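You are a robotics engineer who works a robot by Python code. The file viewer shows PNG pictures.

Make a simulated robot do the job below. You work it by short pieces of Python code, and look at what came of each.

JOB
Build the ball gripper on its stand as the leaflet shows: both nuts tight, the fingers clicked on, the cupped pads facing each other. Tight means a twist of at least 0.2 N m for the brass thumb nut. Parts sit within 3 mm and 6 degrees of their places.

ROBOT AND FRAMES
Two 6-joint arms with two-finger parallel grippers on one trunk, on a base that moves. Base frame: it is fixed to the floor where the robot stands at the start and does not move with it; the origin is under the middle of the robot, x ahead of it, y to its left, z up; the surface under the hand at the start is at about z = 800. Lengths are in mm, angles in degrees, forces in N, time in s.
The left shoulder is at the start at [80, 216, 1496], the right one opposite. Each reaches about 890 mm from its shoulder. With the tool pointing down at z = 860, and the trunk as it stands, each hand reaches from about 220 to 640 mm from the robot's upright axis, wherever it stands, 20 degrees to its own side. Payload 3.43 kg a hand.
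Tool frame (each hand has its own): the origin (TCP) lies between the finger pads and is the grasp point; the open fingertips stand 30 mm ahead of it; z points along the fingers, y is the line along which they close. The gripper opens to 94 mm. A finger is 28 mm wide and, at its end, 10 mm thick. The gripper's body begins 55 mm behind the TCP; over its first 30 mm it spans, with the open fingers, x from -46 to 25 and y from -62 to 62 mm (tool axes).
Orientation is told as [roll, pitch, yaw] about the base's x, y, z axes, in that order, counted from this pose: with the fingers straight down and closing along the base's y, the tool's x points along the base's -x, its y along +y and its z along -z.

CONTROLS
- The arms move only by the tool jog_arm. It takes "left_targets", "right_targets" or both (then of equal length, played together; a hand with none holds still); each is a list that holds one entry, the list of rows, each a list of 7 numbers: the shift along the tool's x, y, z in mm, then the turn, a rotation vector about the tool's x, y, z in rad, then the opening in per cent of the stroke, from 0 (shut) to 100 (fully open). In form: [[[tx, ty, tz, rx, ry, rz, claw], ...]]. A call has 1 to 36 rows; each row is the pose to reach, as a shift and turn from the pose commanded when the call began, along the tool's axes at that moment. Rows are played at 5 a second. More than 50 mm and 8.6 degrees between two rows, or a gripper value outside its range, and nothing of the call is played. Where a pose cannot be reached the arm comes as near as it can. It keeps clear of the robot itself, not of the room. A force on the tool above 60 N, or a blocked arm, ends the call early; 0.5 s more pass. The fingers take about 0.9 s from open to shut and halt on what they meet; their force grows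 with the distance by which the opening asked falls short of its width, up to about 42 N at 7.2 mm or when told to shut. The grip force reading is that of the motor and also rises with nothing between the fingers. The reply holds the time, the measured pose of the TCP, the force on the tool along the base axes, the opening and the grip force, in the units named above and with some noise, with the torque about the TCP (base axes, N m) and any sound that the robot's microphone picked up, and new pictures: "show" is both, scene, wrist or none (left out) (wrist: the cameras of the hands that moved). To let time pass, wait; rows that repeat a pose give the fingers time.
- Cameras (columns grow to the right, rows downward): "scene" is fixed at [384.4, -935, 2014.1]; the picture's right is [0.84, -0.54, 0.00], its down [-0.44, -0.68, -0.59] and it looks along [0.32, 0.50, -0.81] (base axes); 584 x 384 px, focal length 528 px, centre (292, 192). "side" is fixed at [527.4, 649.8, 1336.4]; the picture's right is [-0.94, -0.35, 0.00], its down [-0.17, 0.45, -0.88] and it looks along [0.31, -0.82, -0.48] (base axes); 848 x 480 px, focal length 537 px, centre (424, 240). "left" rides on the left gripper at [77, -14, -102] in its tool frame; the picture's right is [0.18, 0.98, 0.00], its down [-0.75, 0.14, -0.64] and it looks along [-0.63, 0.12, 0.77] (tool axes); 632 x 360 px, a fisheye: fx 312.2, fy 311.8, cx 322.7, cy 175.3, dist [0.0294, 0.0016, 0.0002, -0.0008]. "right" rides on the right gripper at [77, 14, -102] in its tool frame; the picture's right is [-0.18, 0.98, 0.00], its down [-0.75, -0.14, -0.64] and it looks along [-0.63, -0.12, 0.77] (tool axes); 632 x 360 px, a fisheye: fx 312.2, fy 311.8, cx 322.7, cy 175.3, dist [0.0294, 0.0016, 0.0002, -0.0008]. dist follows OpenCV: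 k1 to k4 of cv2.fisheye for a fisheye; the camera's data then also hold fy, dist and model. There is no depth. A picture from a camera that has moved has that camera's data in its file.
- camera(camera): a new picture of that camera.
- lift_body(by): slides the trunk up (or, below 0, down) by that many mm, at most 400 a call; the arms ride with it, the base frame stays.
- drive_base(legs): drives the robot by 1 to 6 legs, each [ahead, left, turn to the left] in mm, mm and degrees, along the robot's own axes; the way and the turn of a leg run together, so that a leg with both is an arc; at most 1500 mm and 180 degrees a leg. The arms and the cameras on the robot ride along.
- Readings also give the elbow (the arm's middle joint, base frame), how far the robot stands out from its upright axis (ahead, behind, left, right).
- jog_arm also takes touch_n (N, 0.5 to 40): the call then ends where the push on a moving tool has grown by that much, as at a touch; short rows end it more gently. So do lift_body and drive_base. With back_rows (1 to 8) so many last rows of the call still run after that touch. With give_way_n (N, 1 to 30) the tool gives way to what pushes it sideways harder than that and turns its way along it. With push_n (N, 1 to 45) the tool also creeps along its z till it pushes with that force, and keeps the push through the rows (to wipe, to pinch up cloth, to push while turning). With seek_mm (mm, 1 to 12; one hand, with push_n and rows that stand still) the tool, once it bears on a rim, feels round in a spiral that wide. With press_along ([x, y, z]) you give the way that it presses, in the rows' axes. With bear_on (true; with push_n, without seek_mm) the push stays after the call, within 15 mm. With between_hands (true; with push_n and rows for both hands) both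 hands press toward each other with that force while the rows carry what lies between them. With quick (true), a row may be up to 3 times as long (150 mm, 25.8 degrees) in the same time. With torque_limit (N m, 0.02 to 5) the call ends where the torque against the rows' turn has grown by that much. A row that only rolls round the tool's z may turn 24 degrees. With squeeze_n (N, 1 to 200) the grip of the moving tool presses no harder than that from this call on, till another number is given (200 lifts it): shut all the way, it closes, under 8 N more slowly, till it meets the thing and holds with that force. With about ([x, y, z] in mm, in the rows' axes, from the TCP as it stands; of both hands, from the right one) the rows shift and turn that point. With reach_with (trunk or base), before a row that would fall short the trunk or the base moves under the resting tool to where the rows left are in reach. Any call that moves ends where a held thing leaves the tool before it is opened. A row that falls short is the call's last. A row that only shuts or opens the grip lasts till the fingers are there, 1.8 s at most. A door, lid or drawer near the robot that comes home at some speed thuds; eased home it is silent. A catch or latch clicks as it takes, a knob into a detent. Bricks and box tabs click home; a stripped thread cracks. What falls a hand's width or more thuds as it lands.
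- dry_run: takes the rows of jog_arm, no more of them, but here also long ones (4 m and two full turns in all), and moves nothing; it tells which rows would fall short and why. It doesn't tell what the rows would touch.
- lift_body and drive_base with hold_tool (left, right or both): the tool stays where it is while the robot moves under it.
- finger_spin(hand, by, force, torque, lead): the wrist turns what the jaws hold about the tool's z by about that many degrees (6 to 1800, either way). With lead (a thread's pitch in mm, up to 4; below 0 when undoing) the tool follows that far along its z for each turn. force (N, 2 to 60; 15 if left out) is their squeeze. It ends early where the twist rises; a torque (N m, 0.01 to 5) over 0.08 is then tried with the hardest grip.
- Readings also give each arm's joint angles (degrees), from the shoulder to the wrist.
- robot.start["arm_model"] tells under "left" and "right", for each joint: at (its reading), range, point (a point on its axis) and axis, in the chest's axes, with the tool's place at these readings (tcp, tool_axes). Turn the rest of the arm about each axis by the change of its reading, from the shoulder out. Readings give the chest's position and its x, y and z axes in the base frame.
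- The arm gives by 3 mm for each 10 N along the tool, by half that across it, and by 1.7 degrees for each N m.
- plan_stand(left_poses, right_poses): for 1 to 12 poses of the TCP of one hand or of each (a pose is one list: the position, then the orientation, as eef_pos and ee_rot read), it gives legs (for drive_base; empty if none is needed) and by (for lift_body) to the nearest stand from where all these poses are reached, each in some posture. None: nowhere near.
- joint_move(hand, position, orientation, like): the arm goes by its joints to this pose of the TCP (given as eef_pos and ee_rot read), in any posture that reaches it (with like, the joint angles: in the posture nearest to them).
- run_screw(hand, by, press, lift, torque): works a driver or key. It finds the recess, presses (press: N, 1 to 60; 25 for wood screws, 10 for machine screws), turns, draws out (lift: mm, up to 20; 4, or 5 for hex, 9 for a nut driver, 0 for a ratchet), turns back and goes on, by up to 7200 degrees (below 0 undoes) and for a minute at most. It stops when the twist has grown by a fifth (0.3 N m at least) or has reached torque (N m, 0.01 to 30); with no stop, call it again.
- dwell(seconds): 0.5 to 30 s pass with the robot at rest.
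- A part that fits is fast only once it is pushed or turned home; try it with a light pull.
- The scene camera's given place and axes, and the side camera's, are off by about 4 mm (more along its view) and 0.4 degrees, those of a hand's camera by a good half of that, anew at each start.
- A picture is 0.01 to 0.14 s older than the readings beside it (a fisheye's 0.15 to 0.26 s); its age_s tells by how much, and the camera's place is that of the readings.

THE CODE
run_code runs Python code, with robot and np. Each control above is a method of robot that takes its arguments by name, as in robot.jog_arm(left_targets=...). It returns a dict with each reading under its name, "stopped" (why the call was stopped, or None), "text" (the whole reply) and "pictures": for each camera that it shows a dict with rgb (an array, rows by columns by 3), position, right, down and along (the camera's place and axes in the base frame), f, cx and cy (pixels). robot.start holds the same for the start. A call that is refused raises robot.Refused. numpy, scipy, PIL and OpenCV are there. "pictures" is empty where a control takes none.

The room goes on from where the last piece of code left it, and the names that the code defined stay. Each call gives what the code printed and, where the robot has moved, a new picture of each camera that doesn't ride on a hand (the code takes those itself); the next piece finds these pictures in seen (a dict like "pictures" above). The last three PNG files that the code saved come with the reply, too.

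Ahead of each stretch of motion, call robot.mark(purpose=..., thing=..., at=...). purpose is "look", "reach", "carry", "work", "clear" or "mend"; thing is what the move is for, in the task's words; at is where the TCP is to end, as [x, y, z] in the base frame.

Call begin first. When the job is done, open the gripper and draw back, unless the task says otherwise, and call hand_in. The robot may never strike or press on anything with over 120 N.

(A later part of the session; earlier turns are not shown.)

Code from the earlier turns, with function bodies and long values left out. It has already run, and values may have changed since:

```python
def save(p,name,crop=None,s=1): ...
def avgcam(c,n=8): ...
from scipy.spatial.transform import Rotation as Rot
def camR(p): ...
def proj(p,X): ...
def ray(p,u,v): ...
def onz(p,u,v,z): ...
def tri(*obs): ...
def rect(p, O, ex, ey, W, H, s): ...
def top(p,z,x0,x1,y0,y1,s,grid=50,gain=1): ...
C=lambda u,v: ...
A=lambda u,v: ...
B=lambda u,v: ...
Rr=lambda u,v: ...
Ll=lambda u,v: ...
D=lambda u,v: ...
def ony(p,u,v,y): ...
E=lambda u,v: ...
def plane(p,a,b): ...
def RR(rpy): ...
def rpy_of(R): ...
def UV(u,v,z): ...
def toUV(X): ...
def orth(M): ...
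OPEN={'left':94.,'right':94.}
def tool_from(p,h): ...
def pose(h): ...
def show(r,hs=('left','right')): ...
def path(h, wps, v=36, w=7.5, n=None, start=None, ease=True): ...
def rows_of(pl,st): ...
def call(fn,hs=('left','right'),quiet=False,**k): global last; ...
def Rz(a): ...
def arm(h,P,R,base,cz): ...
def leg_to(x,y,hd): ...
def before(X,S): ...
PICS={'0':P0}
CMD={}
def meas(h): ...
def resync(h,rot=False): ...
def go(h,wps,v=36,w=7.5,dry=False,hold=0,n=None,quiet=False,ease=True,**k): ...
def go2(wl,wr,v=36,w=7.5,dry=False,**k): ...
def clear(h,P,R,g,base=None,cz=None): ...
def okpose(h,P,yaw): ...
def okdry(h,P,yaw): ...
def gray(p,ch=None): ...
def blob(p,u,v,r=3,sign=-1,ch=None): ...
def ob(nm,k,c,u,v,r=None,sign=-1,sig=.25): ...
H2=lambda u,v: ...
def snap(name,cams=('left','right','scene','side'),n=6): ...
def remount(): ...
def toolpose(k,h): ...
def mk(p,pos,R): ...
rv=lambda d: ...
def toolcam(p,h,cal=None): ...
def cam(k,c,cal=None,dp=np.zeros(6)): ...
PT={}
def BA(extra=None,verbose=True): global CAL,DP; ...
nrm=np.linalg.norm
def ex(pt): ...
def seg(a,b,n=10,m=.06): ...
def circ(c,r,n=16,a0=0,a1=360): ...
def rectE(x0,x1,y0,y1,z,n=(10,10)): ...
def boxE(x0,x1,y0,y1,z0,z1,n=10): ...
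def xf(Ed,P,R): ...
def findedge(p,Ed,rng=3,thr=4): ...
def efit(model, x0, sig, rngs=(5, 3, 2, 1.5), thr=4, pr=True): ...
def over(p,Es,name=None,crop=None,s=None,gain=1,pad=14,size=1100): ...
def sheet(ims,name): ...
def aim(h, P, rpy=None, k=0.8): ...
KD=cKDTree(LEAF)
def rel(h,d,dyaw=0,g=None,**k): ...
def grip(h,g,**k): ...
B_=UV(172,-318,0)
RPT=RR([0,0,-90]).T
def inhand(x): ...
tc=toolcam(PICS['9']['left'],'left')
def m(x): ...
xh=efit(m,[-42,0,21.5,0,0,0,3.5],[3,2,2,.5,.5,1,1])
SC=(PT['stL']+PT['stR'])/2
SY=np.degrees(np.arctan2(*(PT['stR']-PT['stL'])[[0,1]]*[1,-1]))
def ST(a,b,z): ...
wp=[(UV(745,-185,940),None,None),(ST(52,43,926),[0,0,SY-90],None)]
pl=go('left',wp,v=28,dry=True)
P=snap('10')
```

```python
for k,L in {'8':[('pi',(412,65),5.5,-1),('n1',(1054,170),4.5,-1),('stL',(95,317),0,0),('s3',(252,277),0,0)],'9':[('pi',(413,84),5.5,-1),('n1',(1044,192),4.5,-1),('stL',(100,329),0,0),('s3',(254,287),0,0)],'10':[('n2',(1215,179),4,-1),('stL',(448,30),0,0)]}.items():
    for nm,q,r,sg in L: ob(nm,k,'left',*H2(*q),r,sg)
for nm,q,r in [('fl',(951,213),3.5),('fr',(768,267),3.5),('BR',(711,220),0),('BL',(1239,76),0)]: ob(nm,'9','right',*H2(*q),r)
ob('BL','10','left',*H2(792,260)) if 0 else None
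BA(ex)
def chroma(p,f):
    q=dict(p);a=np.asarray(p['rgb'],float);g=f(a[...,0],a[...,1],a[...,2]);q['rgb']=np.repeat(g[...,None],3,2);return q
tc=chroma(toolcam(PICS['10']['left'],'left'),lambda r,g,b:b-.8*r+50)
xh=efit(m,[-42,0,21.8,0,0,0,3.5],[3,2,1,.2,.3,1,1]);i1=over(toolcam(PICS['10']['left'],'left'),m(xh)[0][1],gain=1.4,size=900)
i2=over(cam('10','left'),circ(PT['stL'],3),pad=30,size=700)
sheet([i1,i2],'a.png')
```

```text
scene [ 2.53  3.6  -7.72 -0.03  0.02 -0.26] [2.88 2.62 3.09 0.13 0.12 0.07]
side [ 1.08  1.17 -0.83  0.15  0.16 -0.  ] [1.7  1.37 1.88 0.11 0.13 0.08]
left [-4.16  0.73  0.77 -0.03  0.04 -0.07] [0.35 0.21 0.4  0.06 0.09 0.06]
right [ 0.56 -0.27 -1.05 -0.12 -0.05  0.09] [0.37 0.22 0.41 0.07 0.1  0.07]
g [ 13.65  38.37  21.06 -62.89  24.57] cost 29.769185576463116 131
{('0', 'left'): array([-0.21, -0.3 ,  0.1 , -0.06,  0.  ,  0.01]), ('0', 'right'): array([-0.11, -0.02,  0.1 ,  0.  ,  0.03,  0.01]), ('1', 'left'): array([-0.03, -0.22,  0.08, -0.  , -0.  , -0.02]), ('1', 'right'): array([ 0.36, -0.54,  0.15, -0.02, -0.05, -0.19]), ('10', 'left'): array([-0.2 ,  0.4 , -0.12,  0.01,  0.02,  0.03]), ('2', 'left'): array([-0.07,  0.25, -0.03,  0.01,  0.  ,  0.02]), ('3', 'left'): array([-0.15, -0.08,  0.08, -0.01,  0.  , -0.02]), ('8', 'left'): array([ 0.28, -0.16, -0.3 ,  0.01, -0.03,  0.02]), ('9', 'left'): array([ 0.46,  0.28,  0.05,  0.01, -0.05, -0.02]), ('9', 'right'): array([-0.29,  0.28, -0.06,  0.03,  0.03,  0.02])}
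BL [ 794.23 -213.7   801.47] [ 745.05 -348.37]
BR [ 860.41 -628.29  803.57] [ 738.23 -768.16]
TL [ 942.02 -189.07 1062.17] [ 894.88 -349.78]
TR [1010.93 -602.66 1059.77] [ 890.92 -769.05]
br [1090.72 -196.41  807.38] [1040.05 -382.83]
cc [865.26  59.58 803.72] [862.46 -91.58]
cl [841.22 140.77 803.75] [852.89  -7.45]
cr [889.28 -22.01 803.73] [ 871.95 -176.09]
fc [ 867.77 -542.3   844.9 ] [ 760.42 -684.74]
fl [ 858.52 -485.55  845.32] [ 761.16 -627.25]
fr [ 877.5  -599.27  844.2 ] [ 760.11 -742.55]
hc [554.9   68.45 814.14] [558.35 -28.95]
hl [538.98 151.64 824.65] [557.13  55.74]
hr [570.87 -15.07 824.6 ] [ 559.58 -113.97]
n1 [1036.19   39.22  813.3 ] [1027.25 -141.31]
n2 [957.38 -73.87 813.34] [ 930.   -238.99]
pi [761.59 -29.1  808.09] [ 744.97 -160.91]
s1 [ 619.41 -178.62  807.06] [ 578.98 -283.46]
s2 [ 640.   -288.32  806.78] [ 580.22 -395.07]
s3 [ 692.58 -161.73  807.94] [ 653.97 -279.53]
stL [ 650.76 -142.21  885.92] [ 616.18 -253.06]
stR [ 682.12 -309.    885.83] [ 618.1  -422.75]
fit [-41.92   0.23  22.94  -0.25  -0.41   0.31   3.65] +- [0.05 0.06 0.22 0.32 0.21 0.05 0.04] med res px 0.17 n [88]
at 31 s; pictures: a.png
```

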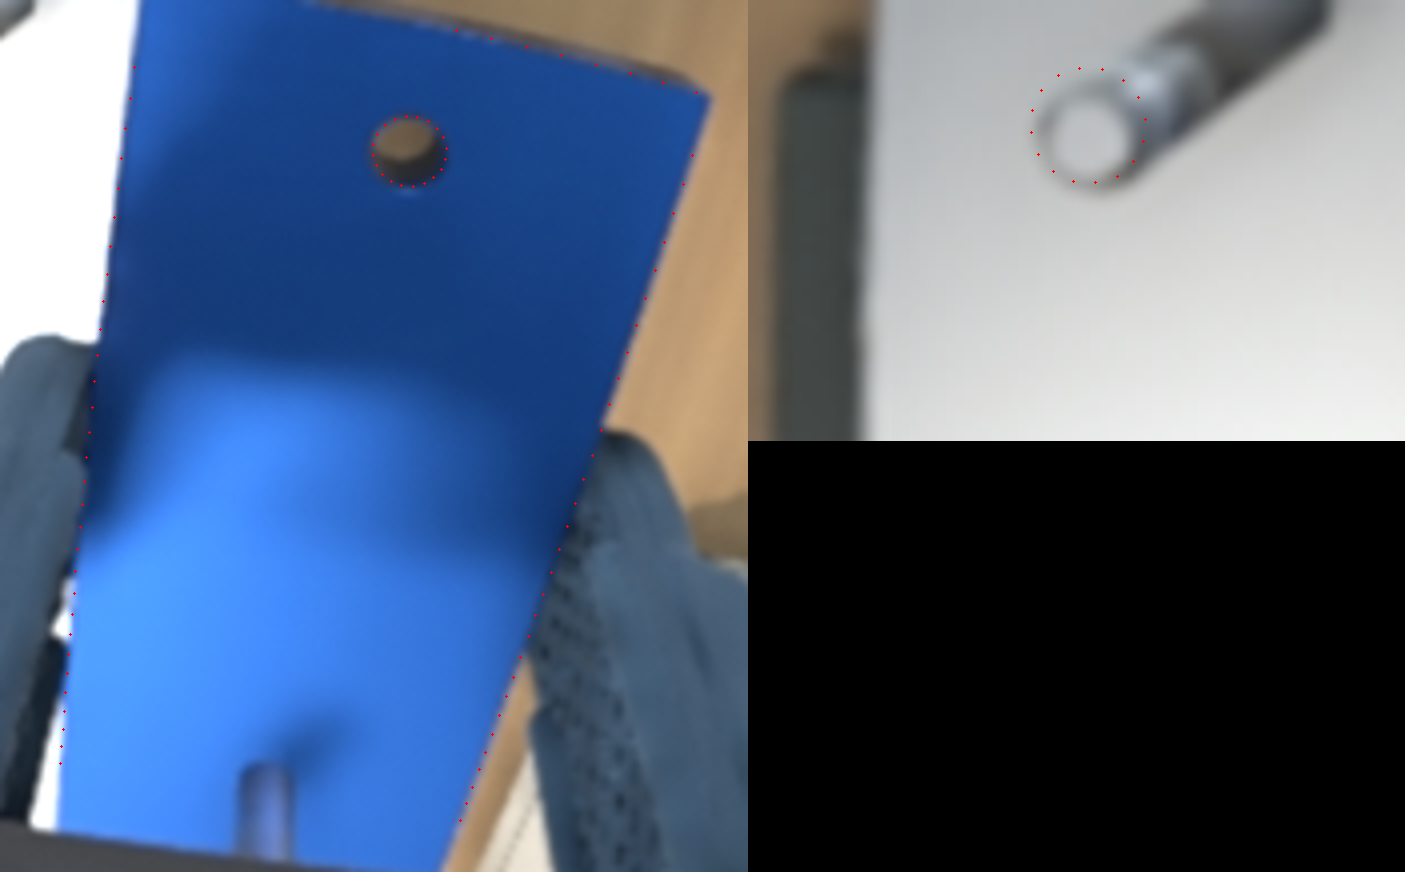

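```python
def camd(p,d): return mk(p,p['position']+d,camR(p))
cS,cC,cR,c8,c9,c10=cam('0','side'),cam('1','scene'),cam('0','right'),cam('8','left'),cam('9','left'),cam('10','left')
def ms(x):
    P=np.r_[x[:2],0];R=Rz(x[2]);z,w,l=x[3:6];E=rectE(-w,w,-l,l,z,(10,30))
    fr=seg([-w,-l,z],[-w,l,z],30);bk=seg([w,-l,z],[w,l,z],30)
    return [(cS,xf(E,P,R)),(cC,xf(E,P,R)),(camd(cam('0','left'),x[6:9]),xf(E,P,R)),(camd(c8,x[9:12]),xf(np.vstack([fr[3:22],bk[8:]]),P,R)),(camd(c9,x[12:15]),xf(np.vstack([fr[3:22],bk[8:]]),P,R)),(camd(c10,x[15:18]),xf(seg([-w,-8,z],[-w,72,z],30),P,R))]
xs=efit(ms,[666.4,-225.6,10.65,843,28,98]+[0]*12,[2,2,1,3,1,2]+[.5]*12,rngs=(3,2,1.5,1.5))
sheet([over(p,E,size=520) for p,E in ms(xs)],'a.png')
Pt,Rt=toolpose('10','left');ph,Rh=inhand(xh);Pp=Pt+Rt@ph;Rp=Rt@Rh;print('plate',Pp,Rot.from_matrix(Rp).as_euler('xyz',degrees=True))
blue=lambda r,g,b:b-.8*r+50
cs=cam('10','side');cc_=cam('10','scene')
def mp(x):
    w=x[4];l=98;E=np.vstack([seg([-w,-l,0],[-w,-30,0],14),seg([-w,60,0],[-w,l,0],10),seg([w,-l,0],[w,-30,0],14),seg([w,60,0],[w,l,0],10),seg([-w,l,0],[w,l,0])])
    return [(chroma(cs,blue),xf(E,x[:3],Rz(x[3]))),(chroma(cc_,blue),xf(np.vstack([seg([-w,-l,0],[-w,0,0],14),seg([w,-l,0],[w,0,0],14),seg([-w,-l,0],[w,-l,0])]),x[:3],Rz(x[3])))]
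xp=efit(mp,[*Pp,10.3,28],[2,2,2,1,.3],rngs=(2,1.5,1.5))
sheet([over(p,E,size=700,gain=1.3) for p,(q,E) in zip((cs,cc_),mp(xp))],'b.png')
```

```text
fit [ 666.71 -225.12   10.71  842.21   27.93   98.15    0.03   -0.3     0.1     0.2     0.04   -1.22    0.52    0.07   -0.05   -0.3    -0.05    0.1 ] +- [0.08 0.18 0.04 0.15 0.04 0.14 0.23 0.35 0.33 0.44 0.5  0.46 0.4  0.5  0.38 0.23 0.5  0.49] med res px 0.08 n [80, 80, 80, 41, 40, 30]
plate [ 718.24 -215.11  902.57] [-0.34 -0.15 10.28]
fit [ 718.87 -214.64  903.91   10.43   26.72] +- [0.13 0.24 0.23 0.09 0.13] med res px 0.25 n [58, 38]
at 31 s; pictures: b.png
```

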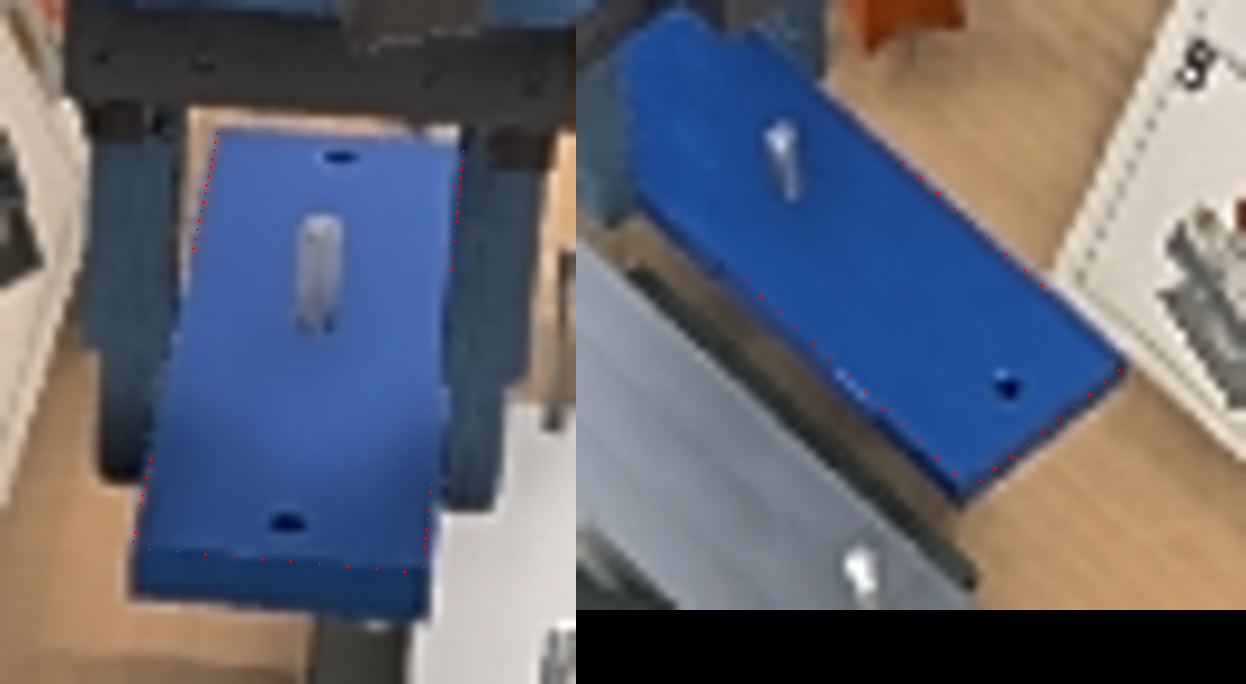

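```python
SC=np.array([666.7,-225.2,842.2]);SY=10.71
def holes_side(c,P,R,rs=(4,3)):
    o=[]
    for y,r in zip((85,-85),rs):
        X=P+R@[0,y,0];o.append(onz(c,*blob(c,*proj(c,X),r),X[2]))
    d=o[1]-o[0];return o,np.degrees(np.arctan2(d[0],-d[1]))
def toST(X): return Rz(SY).T@(np.array(X)-np.r_[SC[:2],0])
o,y=holes_side(cs,Pp,Rp);print([toST(x) for x in o],y,toST(Pp+Rp@[0,85,0]),toST(Pp+Rp@[0,-85,0]))
st=onz(c10,*blob(c10,*H2(448,30),5,1),886);print('stud',toST(st))
dy=SY-10.36;hole=Pp+Rp@[0,85,0];hole2=Pt+Rz(dy)@(hole-Pt)
d=(st+ST(0,85,886))/2+[0,0,13]-hole2;print(d)
r=rel('left',d,dy,v=18,hold=2)
P=snap('11');c=cam('11','left');Pt,Rt=toolpose('11','left');Pp=Pt+Rt@ph;Rp=Rt@Rh
cs=cam('11','side');o,y=holes_side(cs,Pp,Rp);print([toST(x) for x in o],y,toST(Pp+Rp@[0,85,0]),toST(Pp+Rp@[0,-85,0]))
hole=Pp+Rp@[0,85,0]
sheet([over(c,[circ(ST(0,85,886),3),circ(np.r_[hole[:2],886],3)],pad=22,size=700,gain=1.5),over(cs,xf(rectE(-28,28,-98,98,0),SC,Rz(SY)),crop=(490,180,560,290),s=8,gain=1.3)],'a.png')
```

```text
[array([ 52.68,  81.29, 902.07]), array([ 52.15, -87.26, 903.08])] 10.529933345023224 [ 53.16  85.33 902.07] [ 51.88 -84.66 903.08]
stud [ -0.14  83.67 886.  ]
[-51.86 -10.83  -3.07]
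t 32.8 stopped None base [225.1, -279.8, -1.2] chest [226.6, -280.2, 1495.1]
  left read [658.7, -183.0, 923.4] [-0.1, 0.1, -79.4] cam [ 659.86 -183.07  922.91] [ -0.16   0.12 -79.36] uv [ 618.05 -294.87] F [1.1, -0.4, -2.9] T [0.13, 0.03, 0.0] w 55.2 42.2 q [-17.4, 1.9, 0.0, 93.7, 0.0, -95.8, -60.8]
   | left_mean force: [-0.06, 0.11, -3.2]
   | right_mean force: [-0.24, 0.18, -0.36]
   | left joints allow a turn about the tool's z of: [110.0, -230.0]
  cmd [ 658.59 -184.2   922.93] [  0.     0.   -79.07]
[array([  0.66,  89.92, 899.68]), array([ -0.32, -87.85, 900.58])] 10.393241805832227 [  1.26  85.93 899.68] [  0.06 -84.06 900.58]
at 33 s; pictures: scene, side, a.png
```

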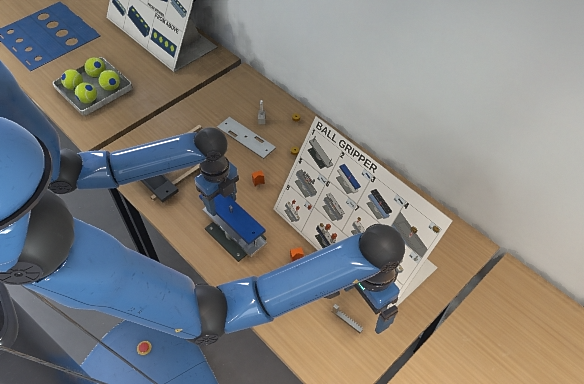

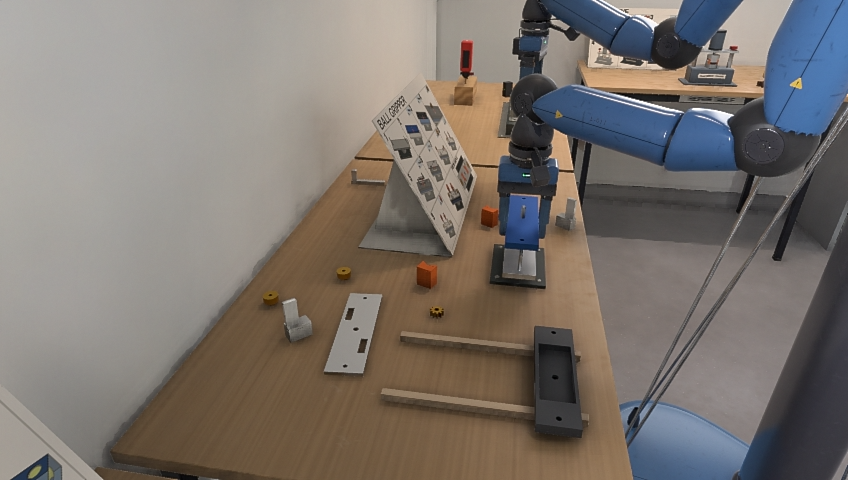

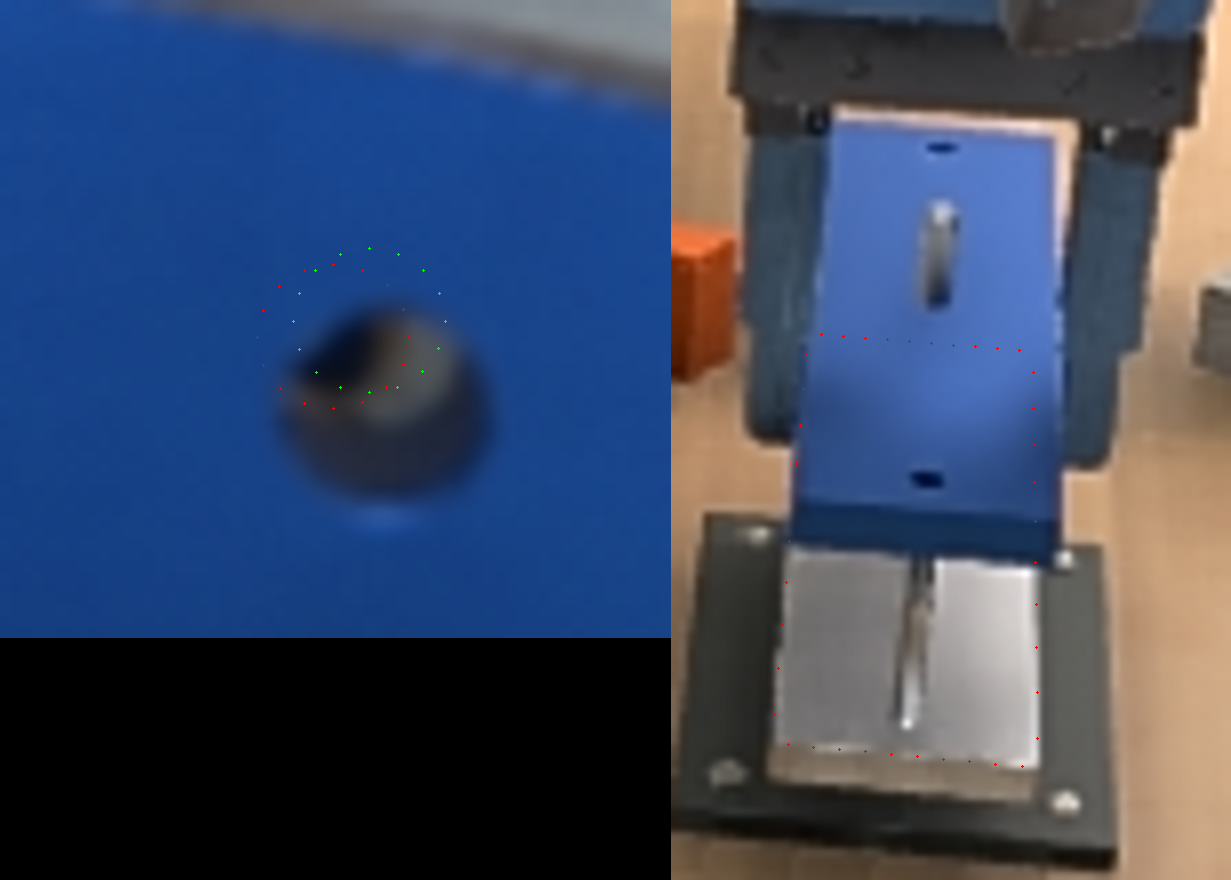

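```python
def SD(a,b,z): return Rz(SY)@np.array([a,b,z],float)
r=rel('left',SD(-.7,-.8,-2.3),.35,n=2,hold=2)
def chk(k):
    P=snap(k,('left','side'));c=cam(k,'left');Pt,Rt=toolpose(k,'left');Pp=Pt+Rt@ph;Rp=Rt@Rh
    cs=cam(k,'side');o,y=holes_side(cs,Pp,Rp,(2.8,2.5));print('side',[toST(x) for x in o],y,'kin',toST(Pp+Rp@[0,85,0]),toST(Pp+Rp@[0,-85,0]))
    hole=Pp+Rp@[0,85,0]
    sheet([over(c,[circ(ST(0,85,886),3),circ(np.r_[hole[:2],886],3)],pad=22,size=700,gain=2),over(cs,[xf(rectE(-28,28,-98,98,0),SC,Rz(SY)),np.vstack([seg(ST(0,y,842),ST(0,y,915),12,0) for y in(85,-85)])],crop=(490,180,560,290),s=8,gain=1.3)],'a.png')
chk('12')
```

```text
t 33.7 stopped None base [225.1, -279.8, -1.2] chest [226.8, -280.2, 1495.1]
  left read [658.2, -184.9, 921.7] [0.3, -0.1, -78.9] cam [ 659.01 -185.69  922.21] [  0.23  -0.02 -78.95] uv [ 616.75 -297.3 ] F [-0.2, 0.2, -3.4] T [0.13, 0.01, 0.03] w 55.2 42.0 q [-17.8, 1.6, 0.0, 93.6, -0.1, -95.0, -60.0]
   | left_mean force: [0.01, -0.02, -3.85]
   | right_mean force: [-0.32, -0.45, -0.18]
   | left joints allow a turn about the tool's z of: [110.0, -230.0]
  cmd [ 658.05 -185.11  920.63] [  0.     0.   -78.72]
side [array([ -0.98,  81.85, 898.35]), array([  0.06, -84.89, 899.77])] 11.067603793682137 kin [ -0.01  83.77 898.35] [  0.16 -86.22 899.77]
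at 34 s; pictures: scene, side, a.png
```

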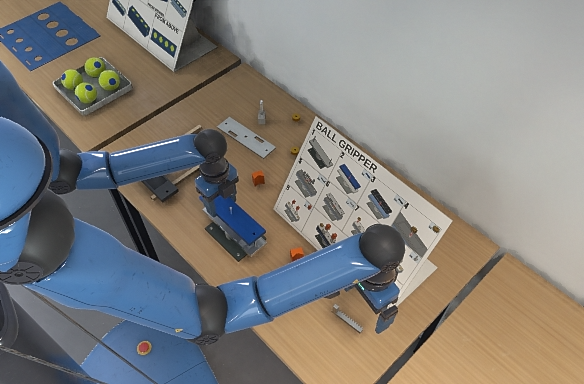

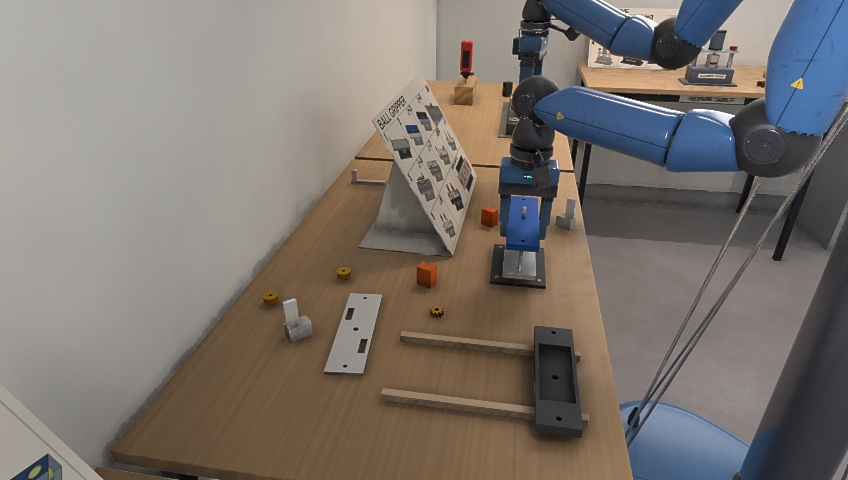

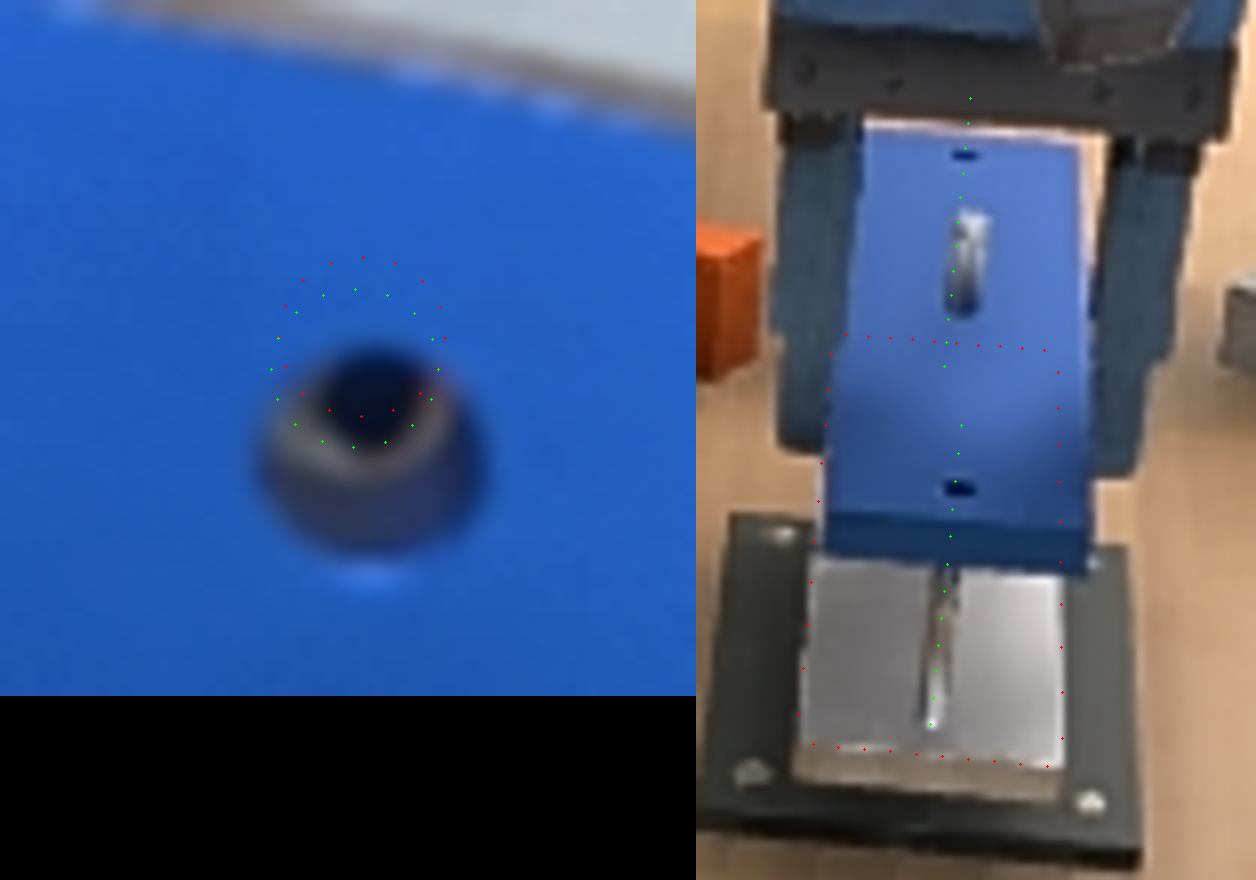

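```python
r=rel('left',SD(.4,0,-9),v=1.6,touch_n=3,hold=1)
chk('13')
```

```text
t 35.5 stopped None base [225.1, -279.8, -1.2] chest [226.7, -280.2, 1495.1]
  left read [658.8, -185.2, 912.2] [0.3, -0.1, -78.9] cam [ 658.94 -185.57  912.34] [  0.22  -0.05 -79.  ] uv [ 616.7  -297.17] F [0.4, 0.3, -2.6] T [0.14, 0.08, 0.03] w 55.2 41.7 q [-17.7, 1.7, 0.0, 91.9, -0.1, -93.4, -60.0]
   | left joints allow a turn about the tool's z of: [110.0, -230.0]
  cmd [ 658.45 -185.04  911.63] [  0.     0.   -78.72]
side [array([ -0.54,  80.31, 888.66]), array([  0.82, -87.05, 890.12])] 11.176434632312908 kin [  0.25  83.63 888.66] [  0.35 -86.37 890.12]
at 36 s; pictures: scene, side, a.png
```

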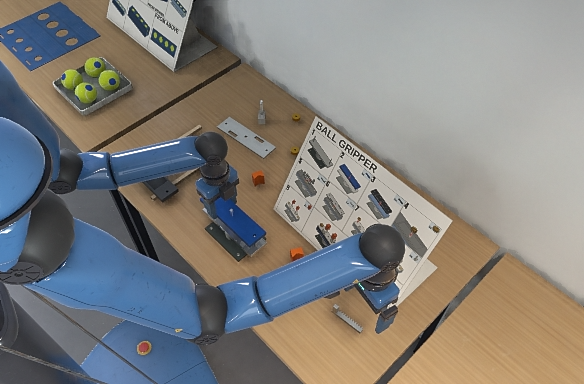

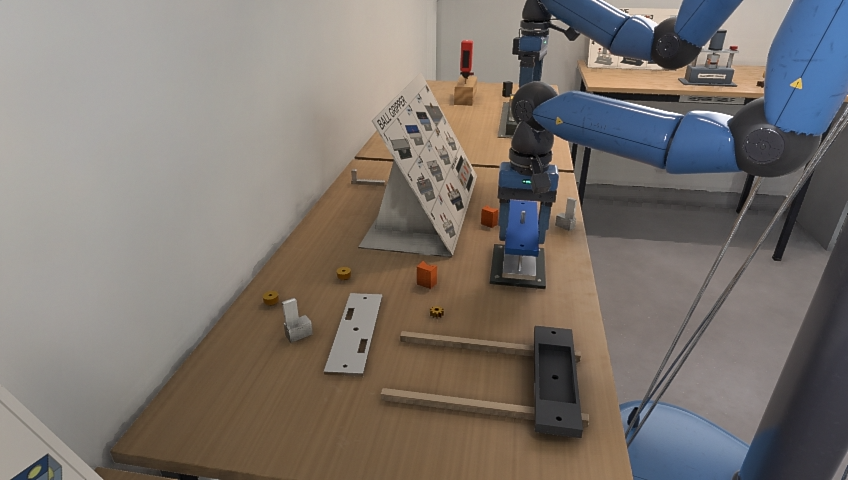

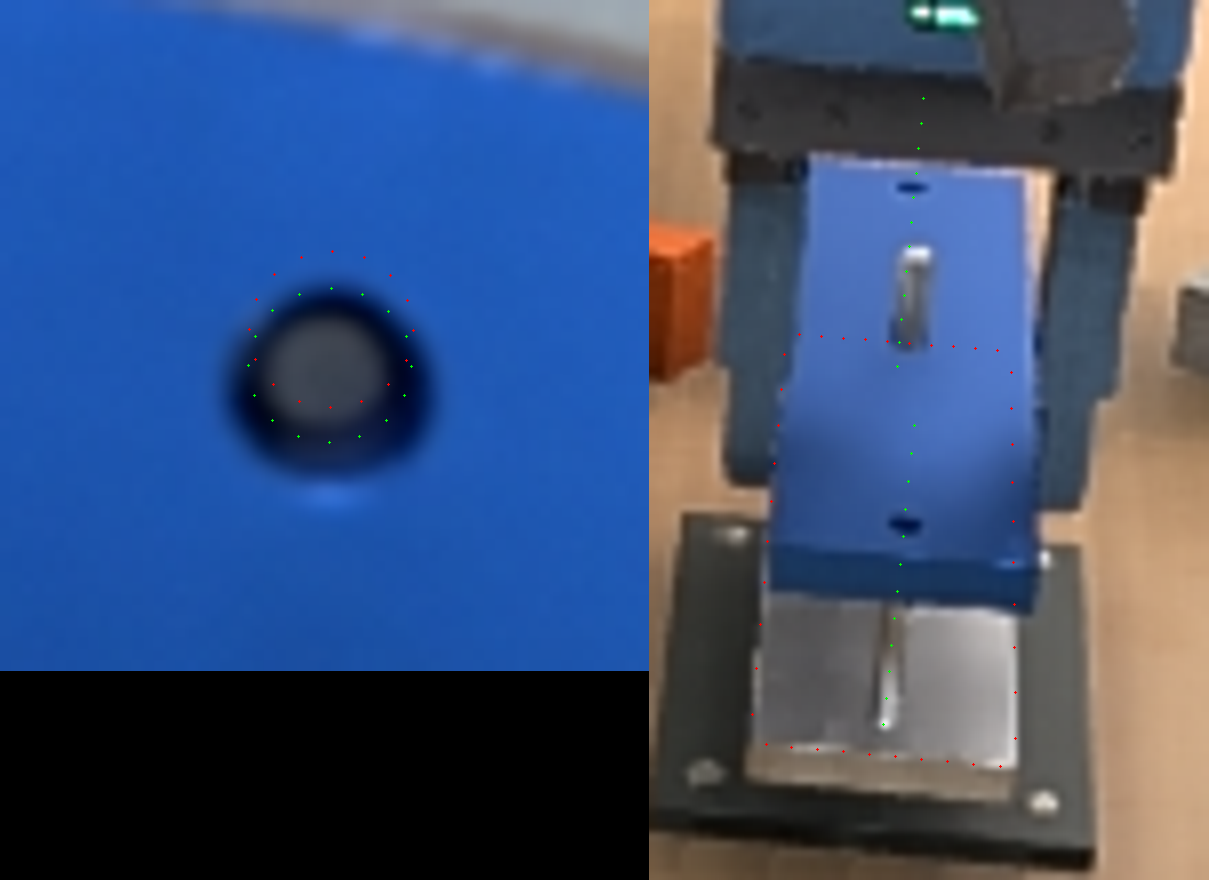

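```python
r=rel('left',[0,0,-33],v=5,touch_n=5)
if not r['stopped']: r=rel('left',[0,0,-7],v=1.5,touch_n=3.5)
chk('14')
```

```text
t 36.9 stopped stopped in row 4 (left hand): the force on the tool changed by as much as was asked; the commanded pose now lies on the row's line, as far along as the tool got base [225.1, -279.8, -1.2] chest [227.2, -280.7, 1495.1]
  left read [658.9, -185.7, 904.2] [0.2, 0.0, -79.0] cam [ 659.32 -186.37  905.25] [  0.07  -0.01 -79.04] uv [ 616.94 -298.03] F [0.6, 0.1, -4.0] T [0.14, 0.05, -0.01] w 55.2 41.9 q [-17.7, 1.9, 0.0, 90.3, -0.1, -92.1, -60.1]
   | left joints allow a turn about the tool's z of: [110.0, -230.0]
   | stopped in row 4 (left hand): the force on the tool changed by as much as was asked; the commanded pose now lies on the row's line, as far along as the tool got
  cmd [ 659.11 -186.03  904.73] [  0.     0.   -78.72]
side [array([ -0.15, 108.09, 881.17]), array([   3.24, -105.3 ,  882.41])] 11.619569534924366 kin [  0.37  82.97 881.17] [  0.26 -87.02 882.41]
at 37 s; pictures: scene, side, a.png
```

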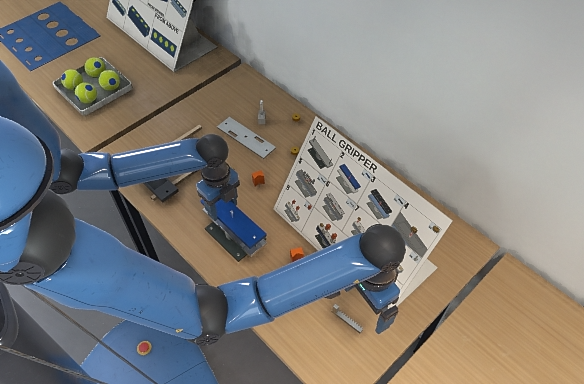

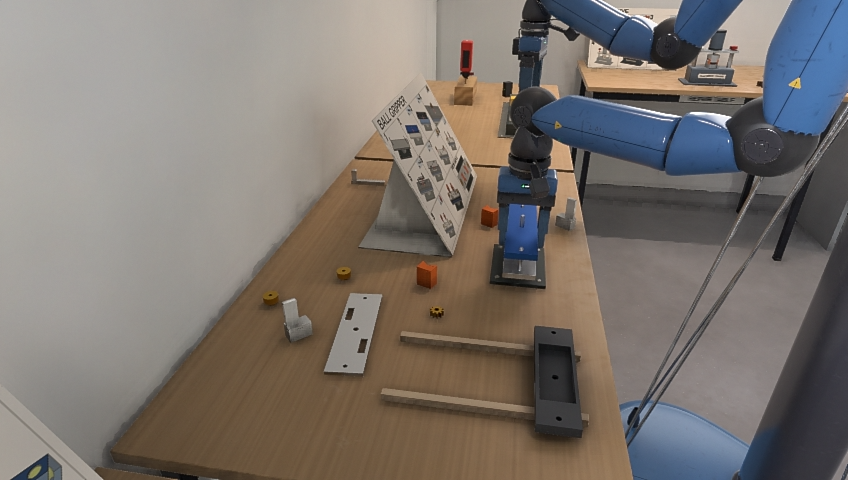

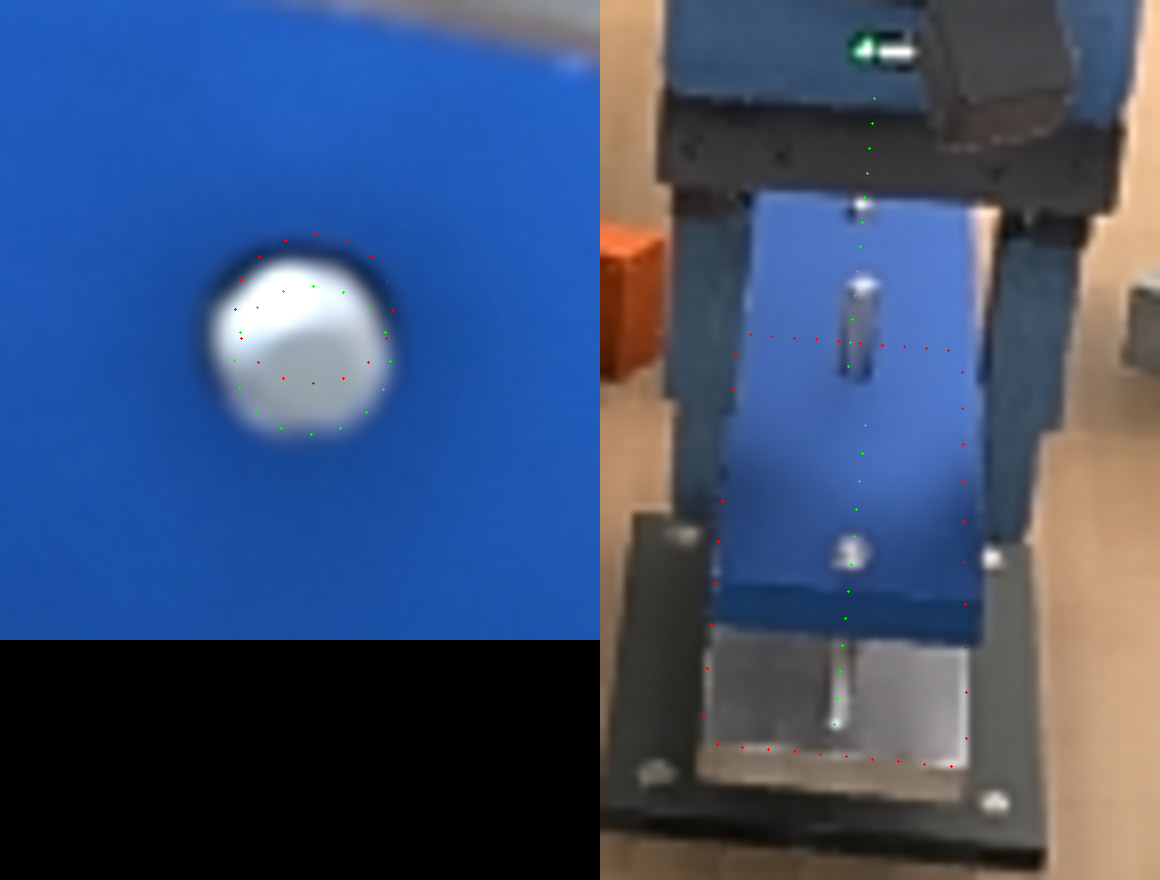

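```python
CMD['left']=(np.array([658.45,-185.04,904.7]),CMD['left'][1])
def go(h,wps,v=36,w=7.5,dry=False,hold=0,n=None,quiet=False,ease=True,**k):
    pl,st=path(h,wps,v,w,n,start=CMD[h],ease=ease);rows=rows_of(pl,st);rows+=[rows[-1]]*hold
    if dry: print(len(rows),robot.dry_run(**{h+'_targets':[rows]})['text']);return pl
    r=call('jog_arm',(h,),quiet,**{h+'_targets':[rows]},**k);OPEN[h]=pl[-1][2];CMD[h]=pl[-1][:2]
    if 'seek_mm' in k or 'give_way_n' in k: resync(h)
    elif 'push_n' in k:
        P,R=CMD[h];CMD[h]=(P+R[:,2]*((meas(h)[0]-P)@R[:,2]),R)
    elif r['stopped']:
        Pm=meas(h)[0];L=[st]+[x[:2] for x in pl];c=[(a[0]+f*(b[0]-a[0]),orth(a[1]*(1-f)+b[1]*f)) for a,b in zip(L,L[1:]) for f in np.linspace(0,1,30)]
        CMD[h]=min(c,key=lambda x:nrm(x[0]-Pm))
    if not quiet or r['stopped']: print('  cmd',CMD[h][0],rpy_of(CMD[h][1]),'stand-frame cmd',toST(CMD[h][0]),'meas',toST(meas(h)[0]))
    return r
r=rel('left',SD(-.3,0,-25),v=4,touch_n=8)
if not r['stopped']: r=rel('left',[0,0,-7],v=1.5,touch_n=4)
chk('14')
```

```text
t 38.8 stopped None base [225.0, -279.8, -1.2] chest [226.6, -280.2, 1495.1]
  left read [658.5, -184.1, 878.5] [-0.1, 0.0, -78.6] cam [ 657.5  -184.8   879.26] [ -0.12   0.02 -78.7 ] uv [ 615.42 -296.17] F [-0.2, 1.2, -3.6] T [0.19, 0.05, -0.08] w 55.2 41.7 q [-17.6, 2.4, 0.0, 85.1, 0.0, -87.6, -59.9]
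   | left joints allow a turn about the tool's z of: [110.0, -230.0]
  cmd [ 658.16 -185.1   879.7 ] [  0.     0.   -78.72] stand-frame cmd [ -0.94  40.99 879.7 ] meas [ -0.98  41.66 878.88]
t 40.3 stopped stopped in row 5 (left hand): the force on the tool changed by as much as was asked; the commanded pose now lies on the row's line, as far along as the tool got base [225.1, -279.8, -1.2] chest [226.7, -280.2, 1495.1]
  left read [659.1, -185.0, 876.4] [-0.2, -0.1, -78.7] cam [ 659.62 -184.97  876.4 ] [ -0.13  -0.08 -78.87] uv [ 617.48 -296.7 ] F [-0.7, -0.6, -3.0] T [0.2, 0.01, -0.16] w 55.2 42.7 q [-17.6, 2.6, 0.0, 84.3, 0.2, -87.0, -60.0]
   | left joints allow a turn about the tool's z of: [110.0, -230.0]
   | stopped in row 5 (left hand): the force on the tool changed by as much as was asked; the commanded pose now lies on the row's line, as far along as the tool got
  cmd [ 658.16 -185.1   876.4 ] [  0.     0.   -78.72] stand-frame cmd [ -0.94  40.99 876.4 ] meas [  0.26  40.88 876.4 ]
side [array([  1.92,  76.78, 852.77]), array([  -0.39, -117.21,  854.27])] 10.026239269701184 kin [  0.49  83.92 852.77] [  1.12 -86.07 854.27]
at 40 s; pictures: scene, side, a.png
```

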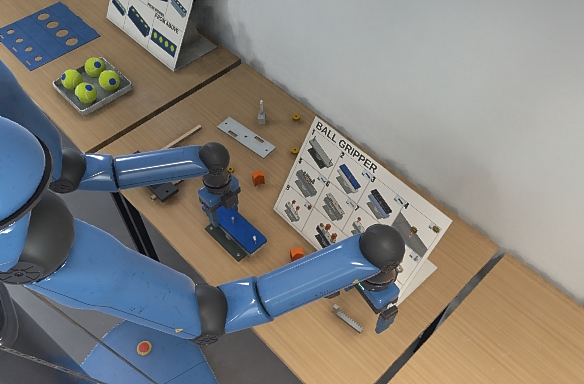

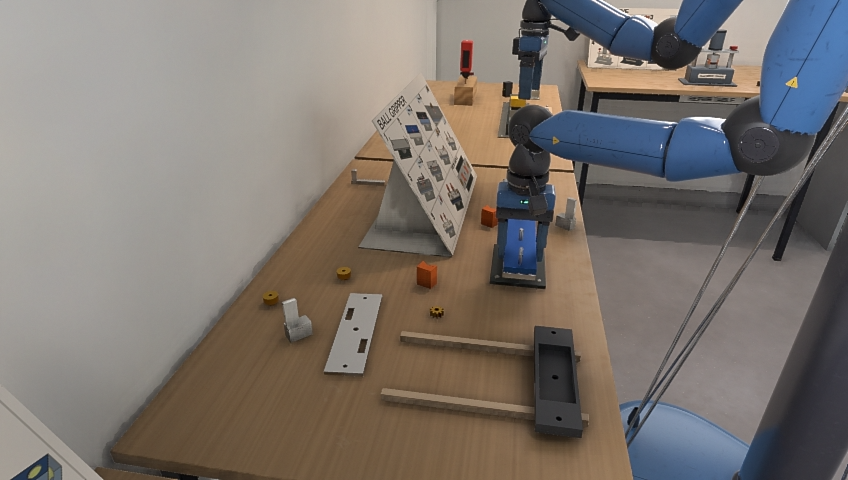

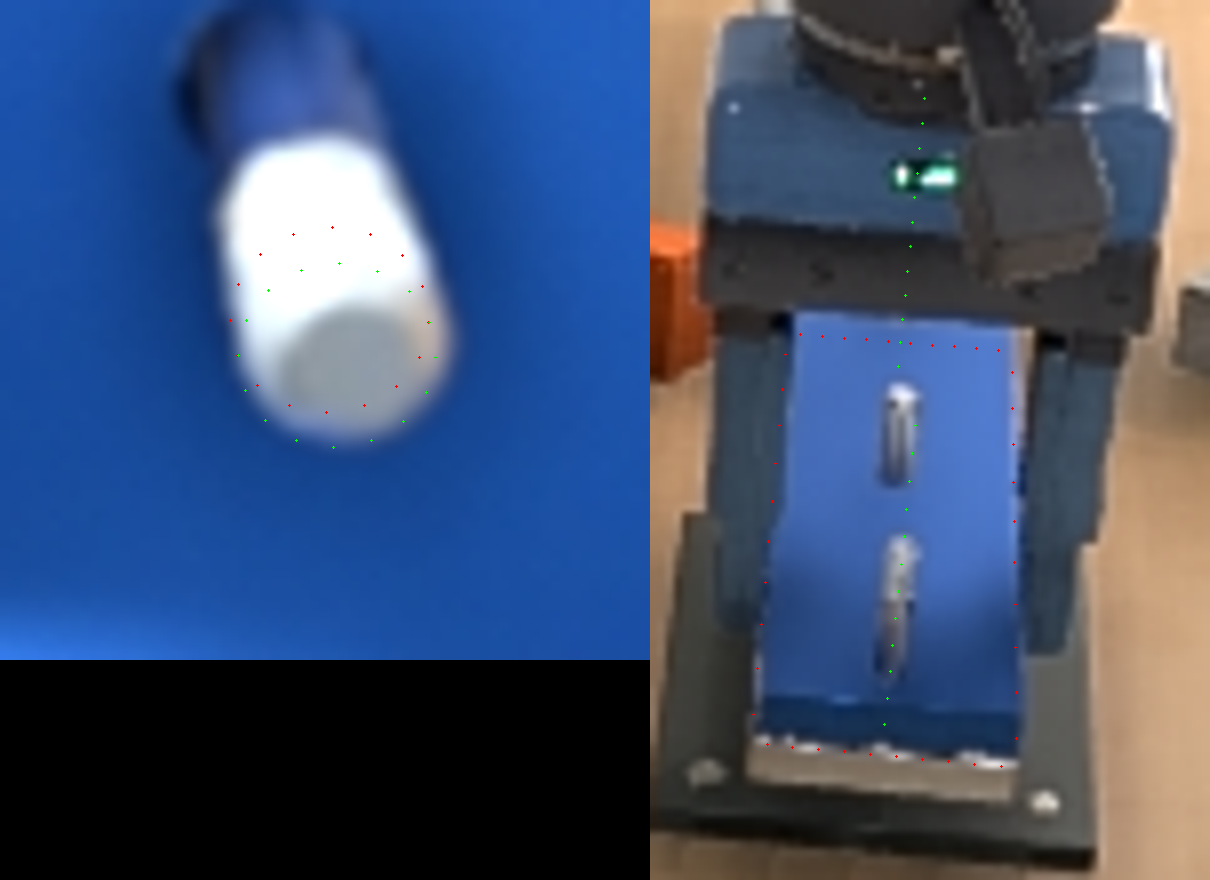

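```python
r=rel('left',[0,0,-2.3],n=2,hold=2)
cS,cC,cL=cam('0','side'),cam('2','scene'),cam('0','left')
def mh(x):
    P=np.r_[x[:2],0];R=Rz(x[2]);z,w,l,pw,pl_,zb=x[3:9];E=np.vstack([rectE(-w,w,-l,l,z,(10,30)),rectE(-pw,pw,-pl_,pl_,z,(10,20))])
    return [(cS,xf(np.vstack([E,seg([-w,l,zb],[w,l,zb])]),P,R)),(camd(cL,x[9:12]),xf(E,P,R))]
xo=efit(mh,[554.9,68.3,10.83,824.6,28,98,23,53,810,0,0,0],[1,1,.5,1,.3,.3,2,3,2,.5,.5,.5],rngs=(3,2,1.5,1.5),thr=2)
sheet([over(p,E,size=750,gain=2) for p,E in mh(xo)],'a.png')
```

```text
t 41.2 stopped None base [225.0, -279.8, -1.2] chest [225.8, -279.9, 1494.8]
  left read [658.5, -185.3, 875.6] [0.1, 0.4, -78.7] cam [ 659.18 -184.95  875.18] [ -0.04   0.39 -78.73] uv [ 617.05 -296.6 ] F [-1.4, -0.2, 2.5] T [0.39, 0.1, -0.09] w 55.2 41.7 q [-17.8, 2.7, 0.0, 84.0, -0.4, -86.9, -59.7]
   | left_mean force: [-1.42, -0.16, 1.75]
   | right_mean force: [-0.04, -0.2, -0.51]
   | left joints allow a turn about the tool's z of: [110.0, -230.0]
  cmd [ 658.16 -185.1   874.1 ] [  0.     0.   -78.72] stand-frame cmd [ -0.94  40.99 874.1 ] meas [ -0.28  40.84 875.39]
fit [554.87  68.55  10.82 824.8   27.69  97.57  22.79  55.79 810.48  -0.46  -0.5    0.47] +- [0.06 0.56 0.05 0.49 0.06 0.15 0.06 0.11 0.55 0.17 0.51 0.42] med res px 0.14 n [150, 136]
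at 41 s; pictures: scene, side, a.png
```

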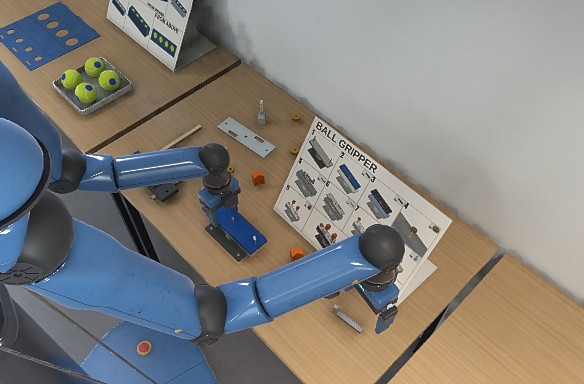

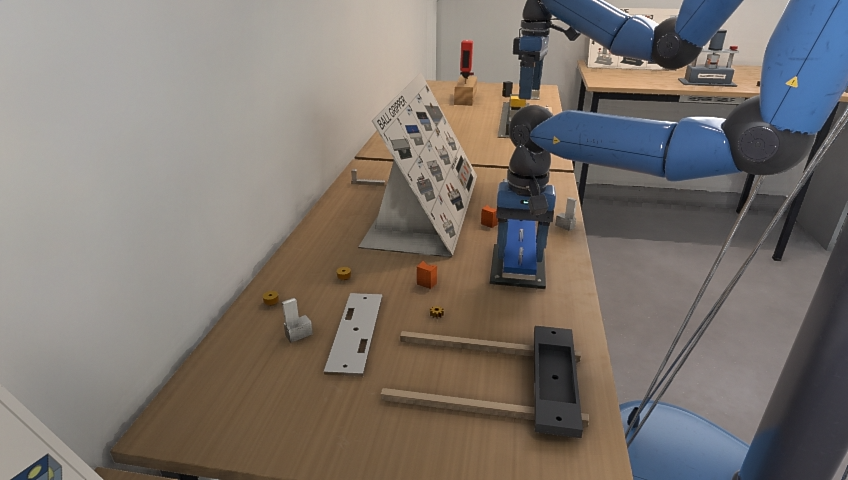

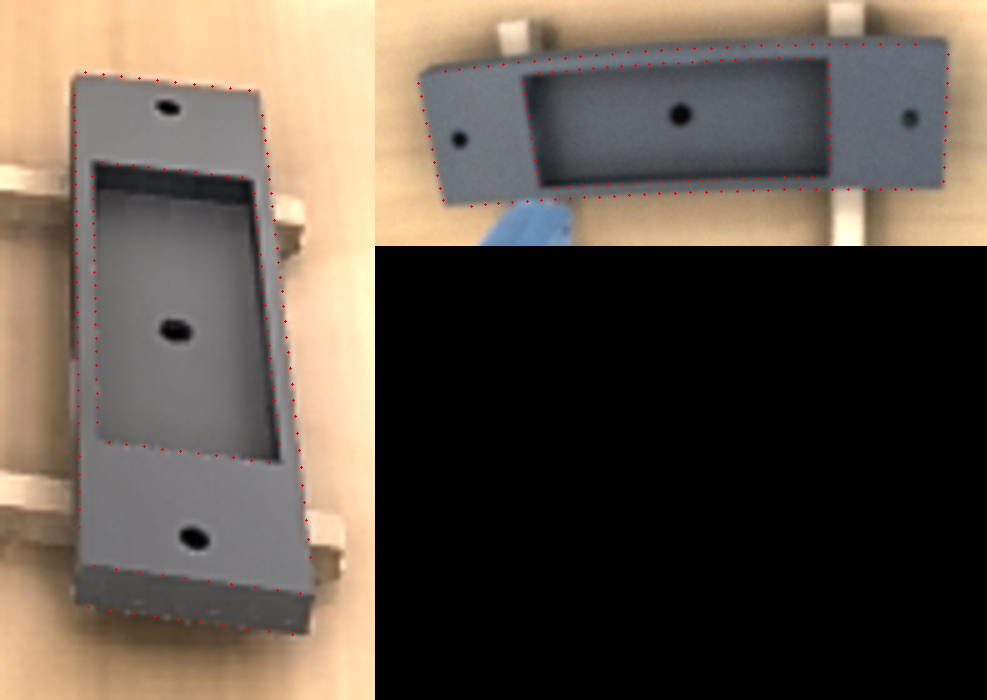

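```python
robot.mark(purpose='clear',thing='blue base plate',at=[658,-185,925])
grip('left',71,quiet=True)
Gh=np.r_[xo[:2],842.5]+Rz(xo[2])@[0,40,0]
robot.mark(purpose='reach',thing='black housing',at=Gh.round().tolist())
p0=CMD['left'][0]
wp=[(np.r_[p0[:2],922],None,None),(p0+SD(-12,55,58),None,None),(Gh+SD(8,-50,72),[0,0,xo[2]-90],None),(Gh+[0,0,38],None,None),(Gh+[0,0,20],None,None)]
go('left',wp,v=32,dry=True);r=go('left',wp,v=32,hold=2)
P=snap('15');c=cam('15','left')
over(c,xf(np.vstack([rectE(-28,28,-98,98,824.8,(10,40)),rectE(-22.8,22.8,-55.8,55.8,824.8)]),np.r_[xo[:2],0],Rz(xo[2])),'a.png',crop=(0,0,632,360),s=2)
```

```text
14 every row is in reach
t 46.1 stopped None base [225.1, -279.8, -1.2] chest [225.4, -279.7, 1495.2]
  left read [548.2, 106.1, 862.2] [-0.1, -0.1, -79.4] cam [548.08 106.66 863.29] [ -0.11  -0.07 -79.46] uv [558.27   9.86] F [-0.7, 0.4, 0.7] T [0.02, 0.0, -0.01] w 70.5 0.1 q [37.2, -8.9, 0.0, 93.9, 0.0, -85.1, -115.4]
   | left_mean force: [0.24, -0.22, -0.54]
   | right_mean force: [-0.06, 0.3, 0.16]
   | left joints allow a turn about the tool's z of: [50.0, -280.0]
  cmd [547.36 107.84 862.5 ] [  0.     0.   -79.18] stand-frame cmd [-55.37 349.42 862.5 ] meas [-54.88 347.83 862.75]
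a.png crop (0, 0, 632, 360) s 2
at 46 s; pictures: scene, side, a.png
```

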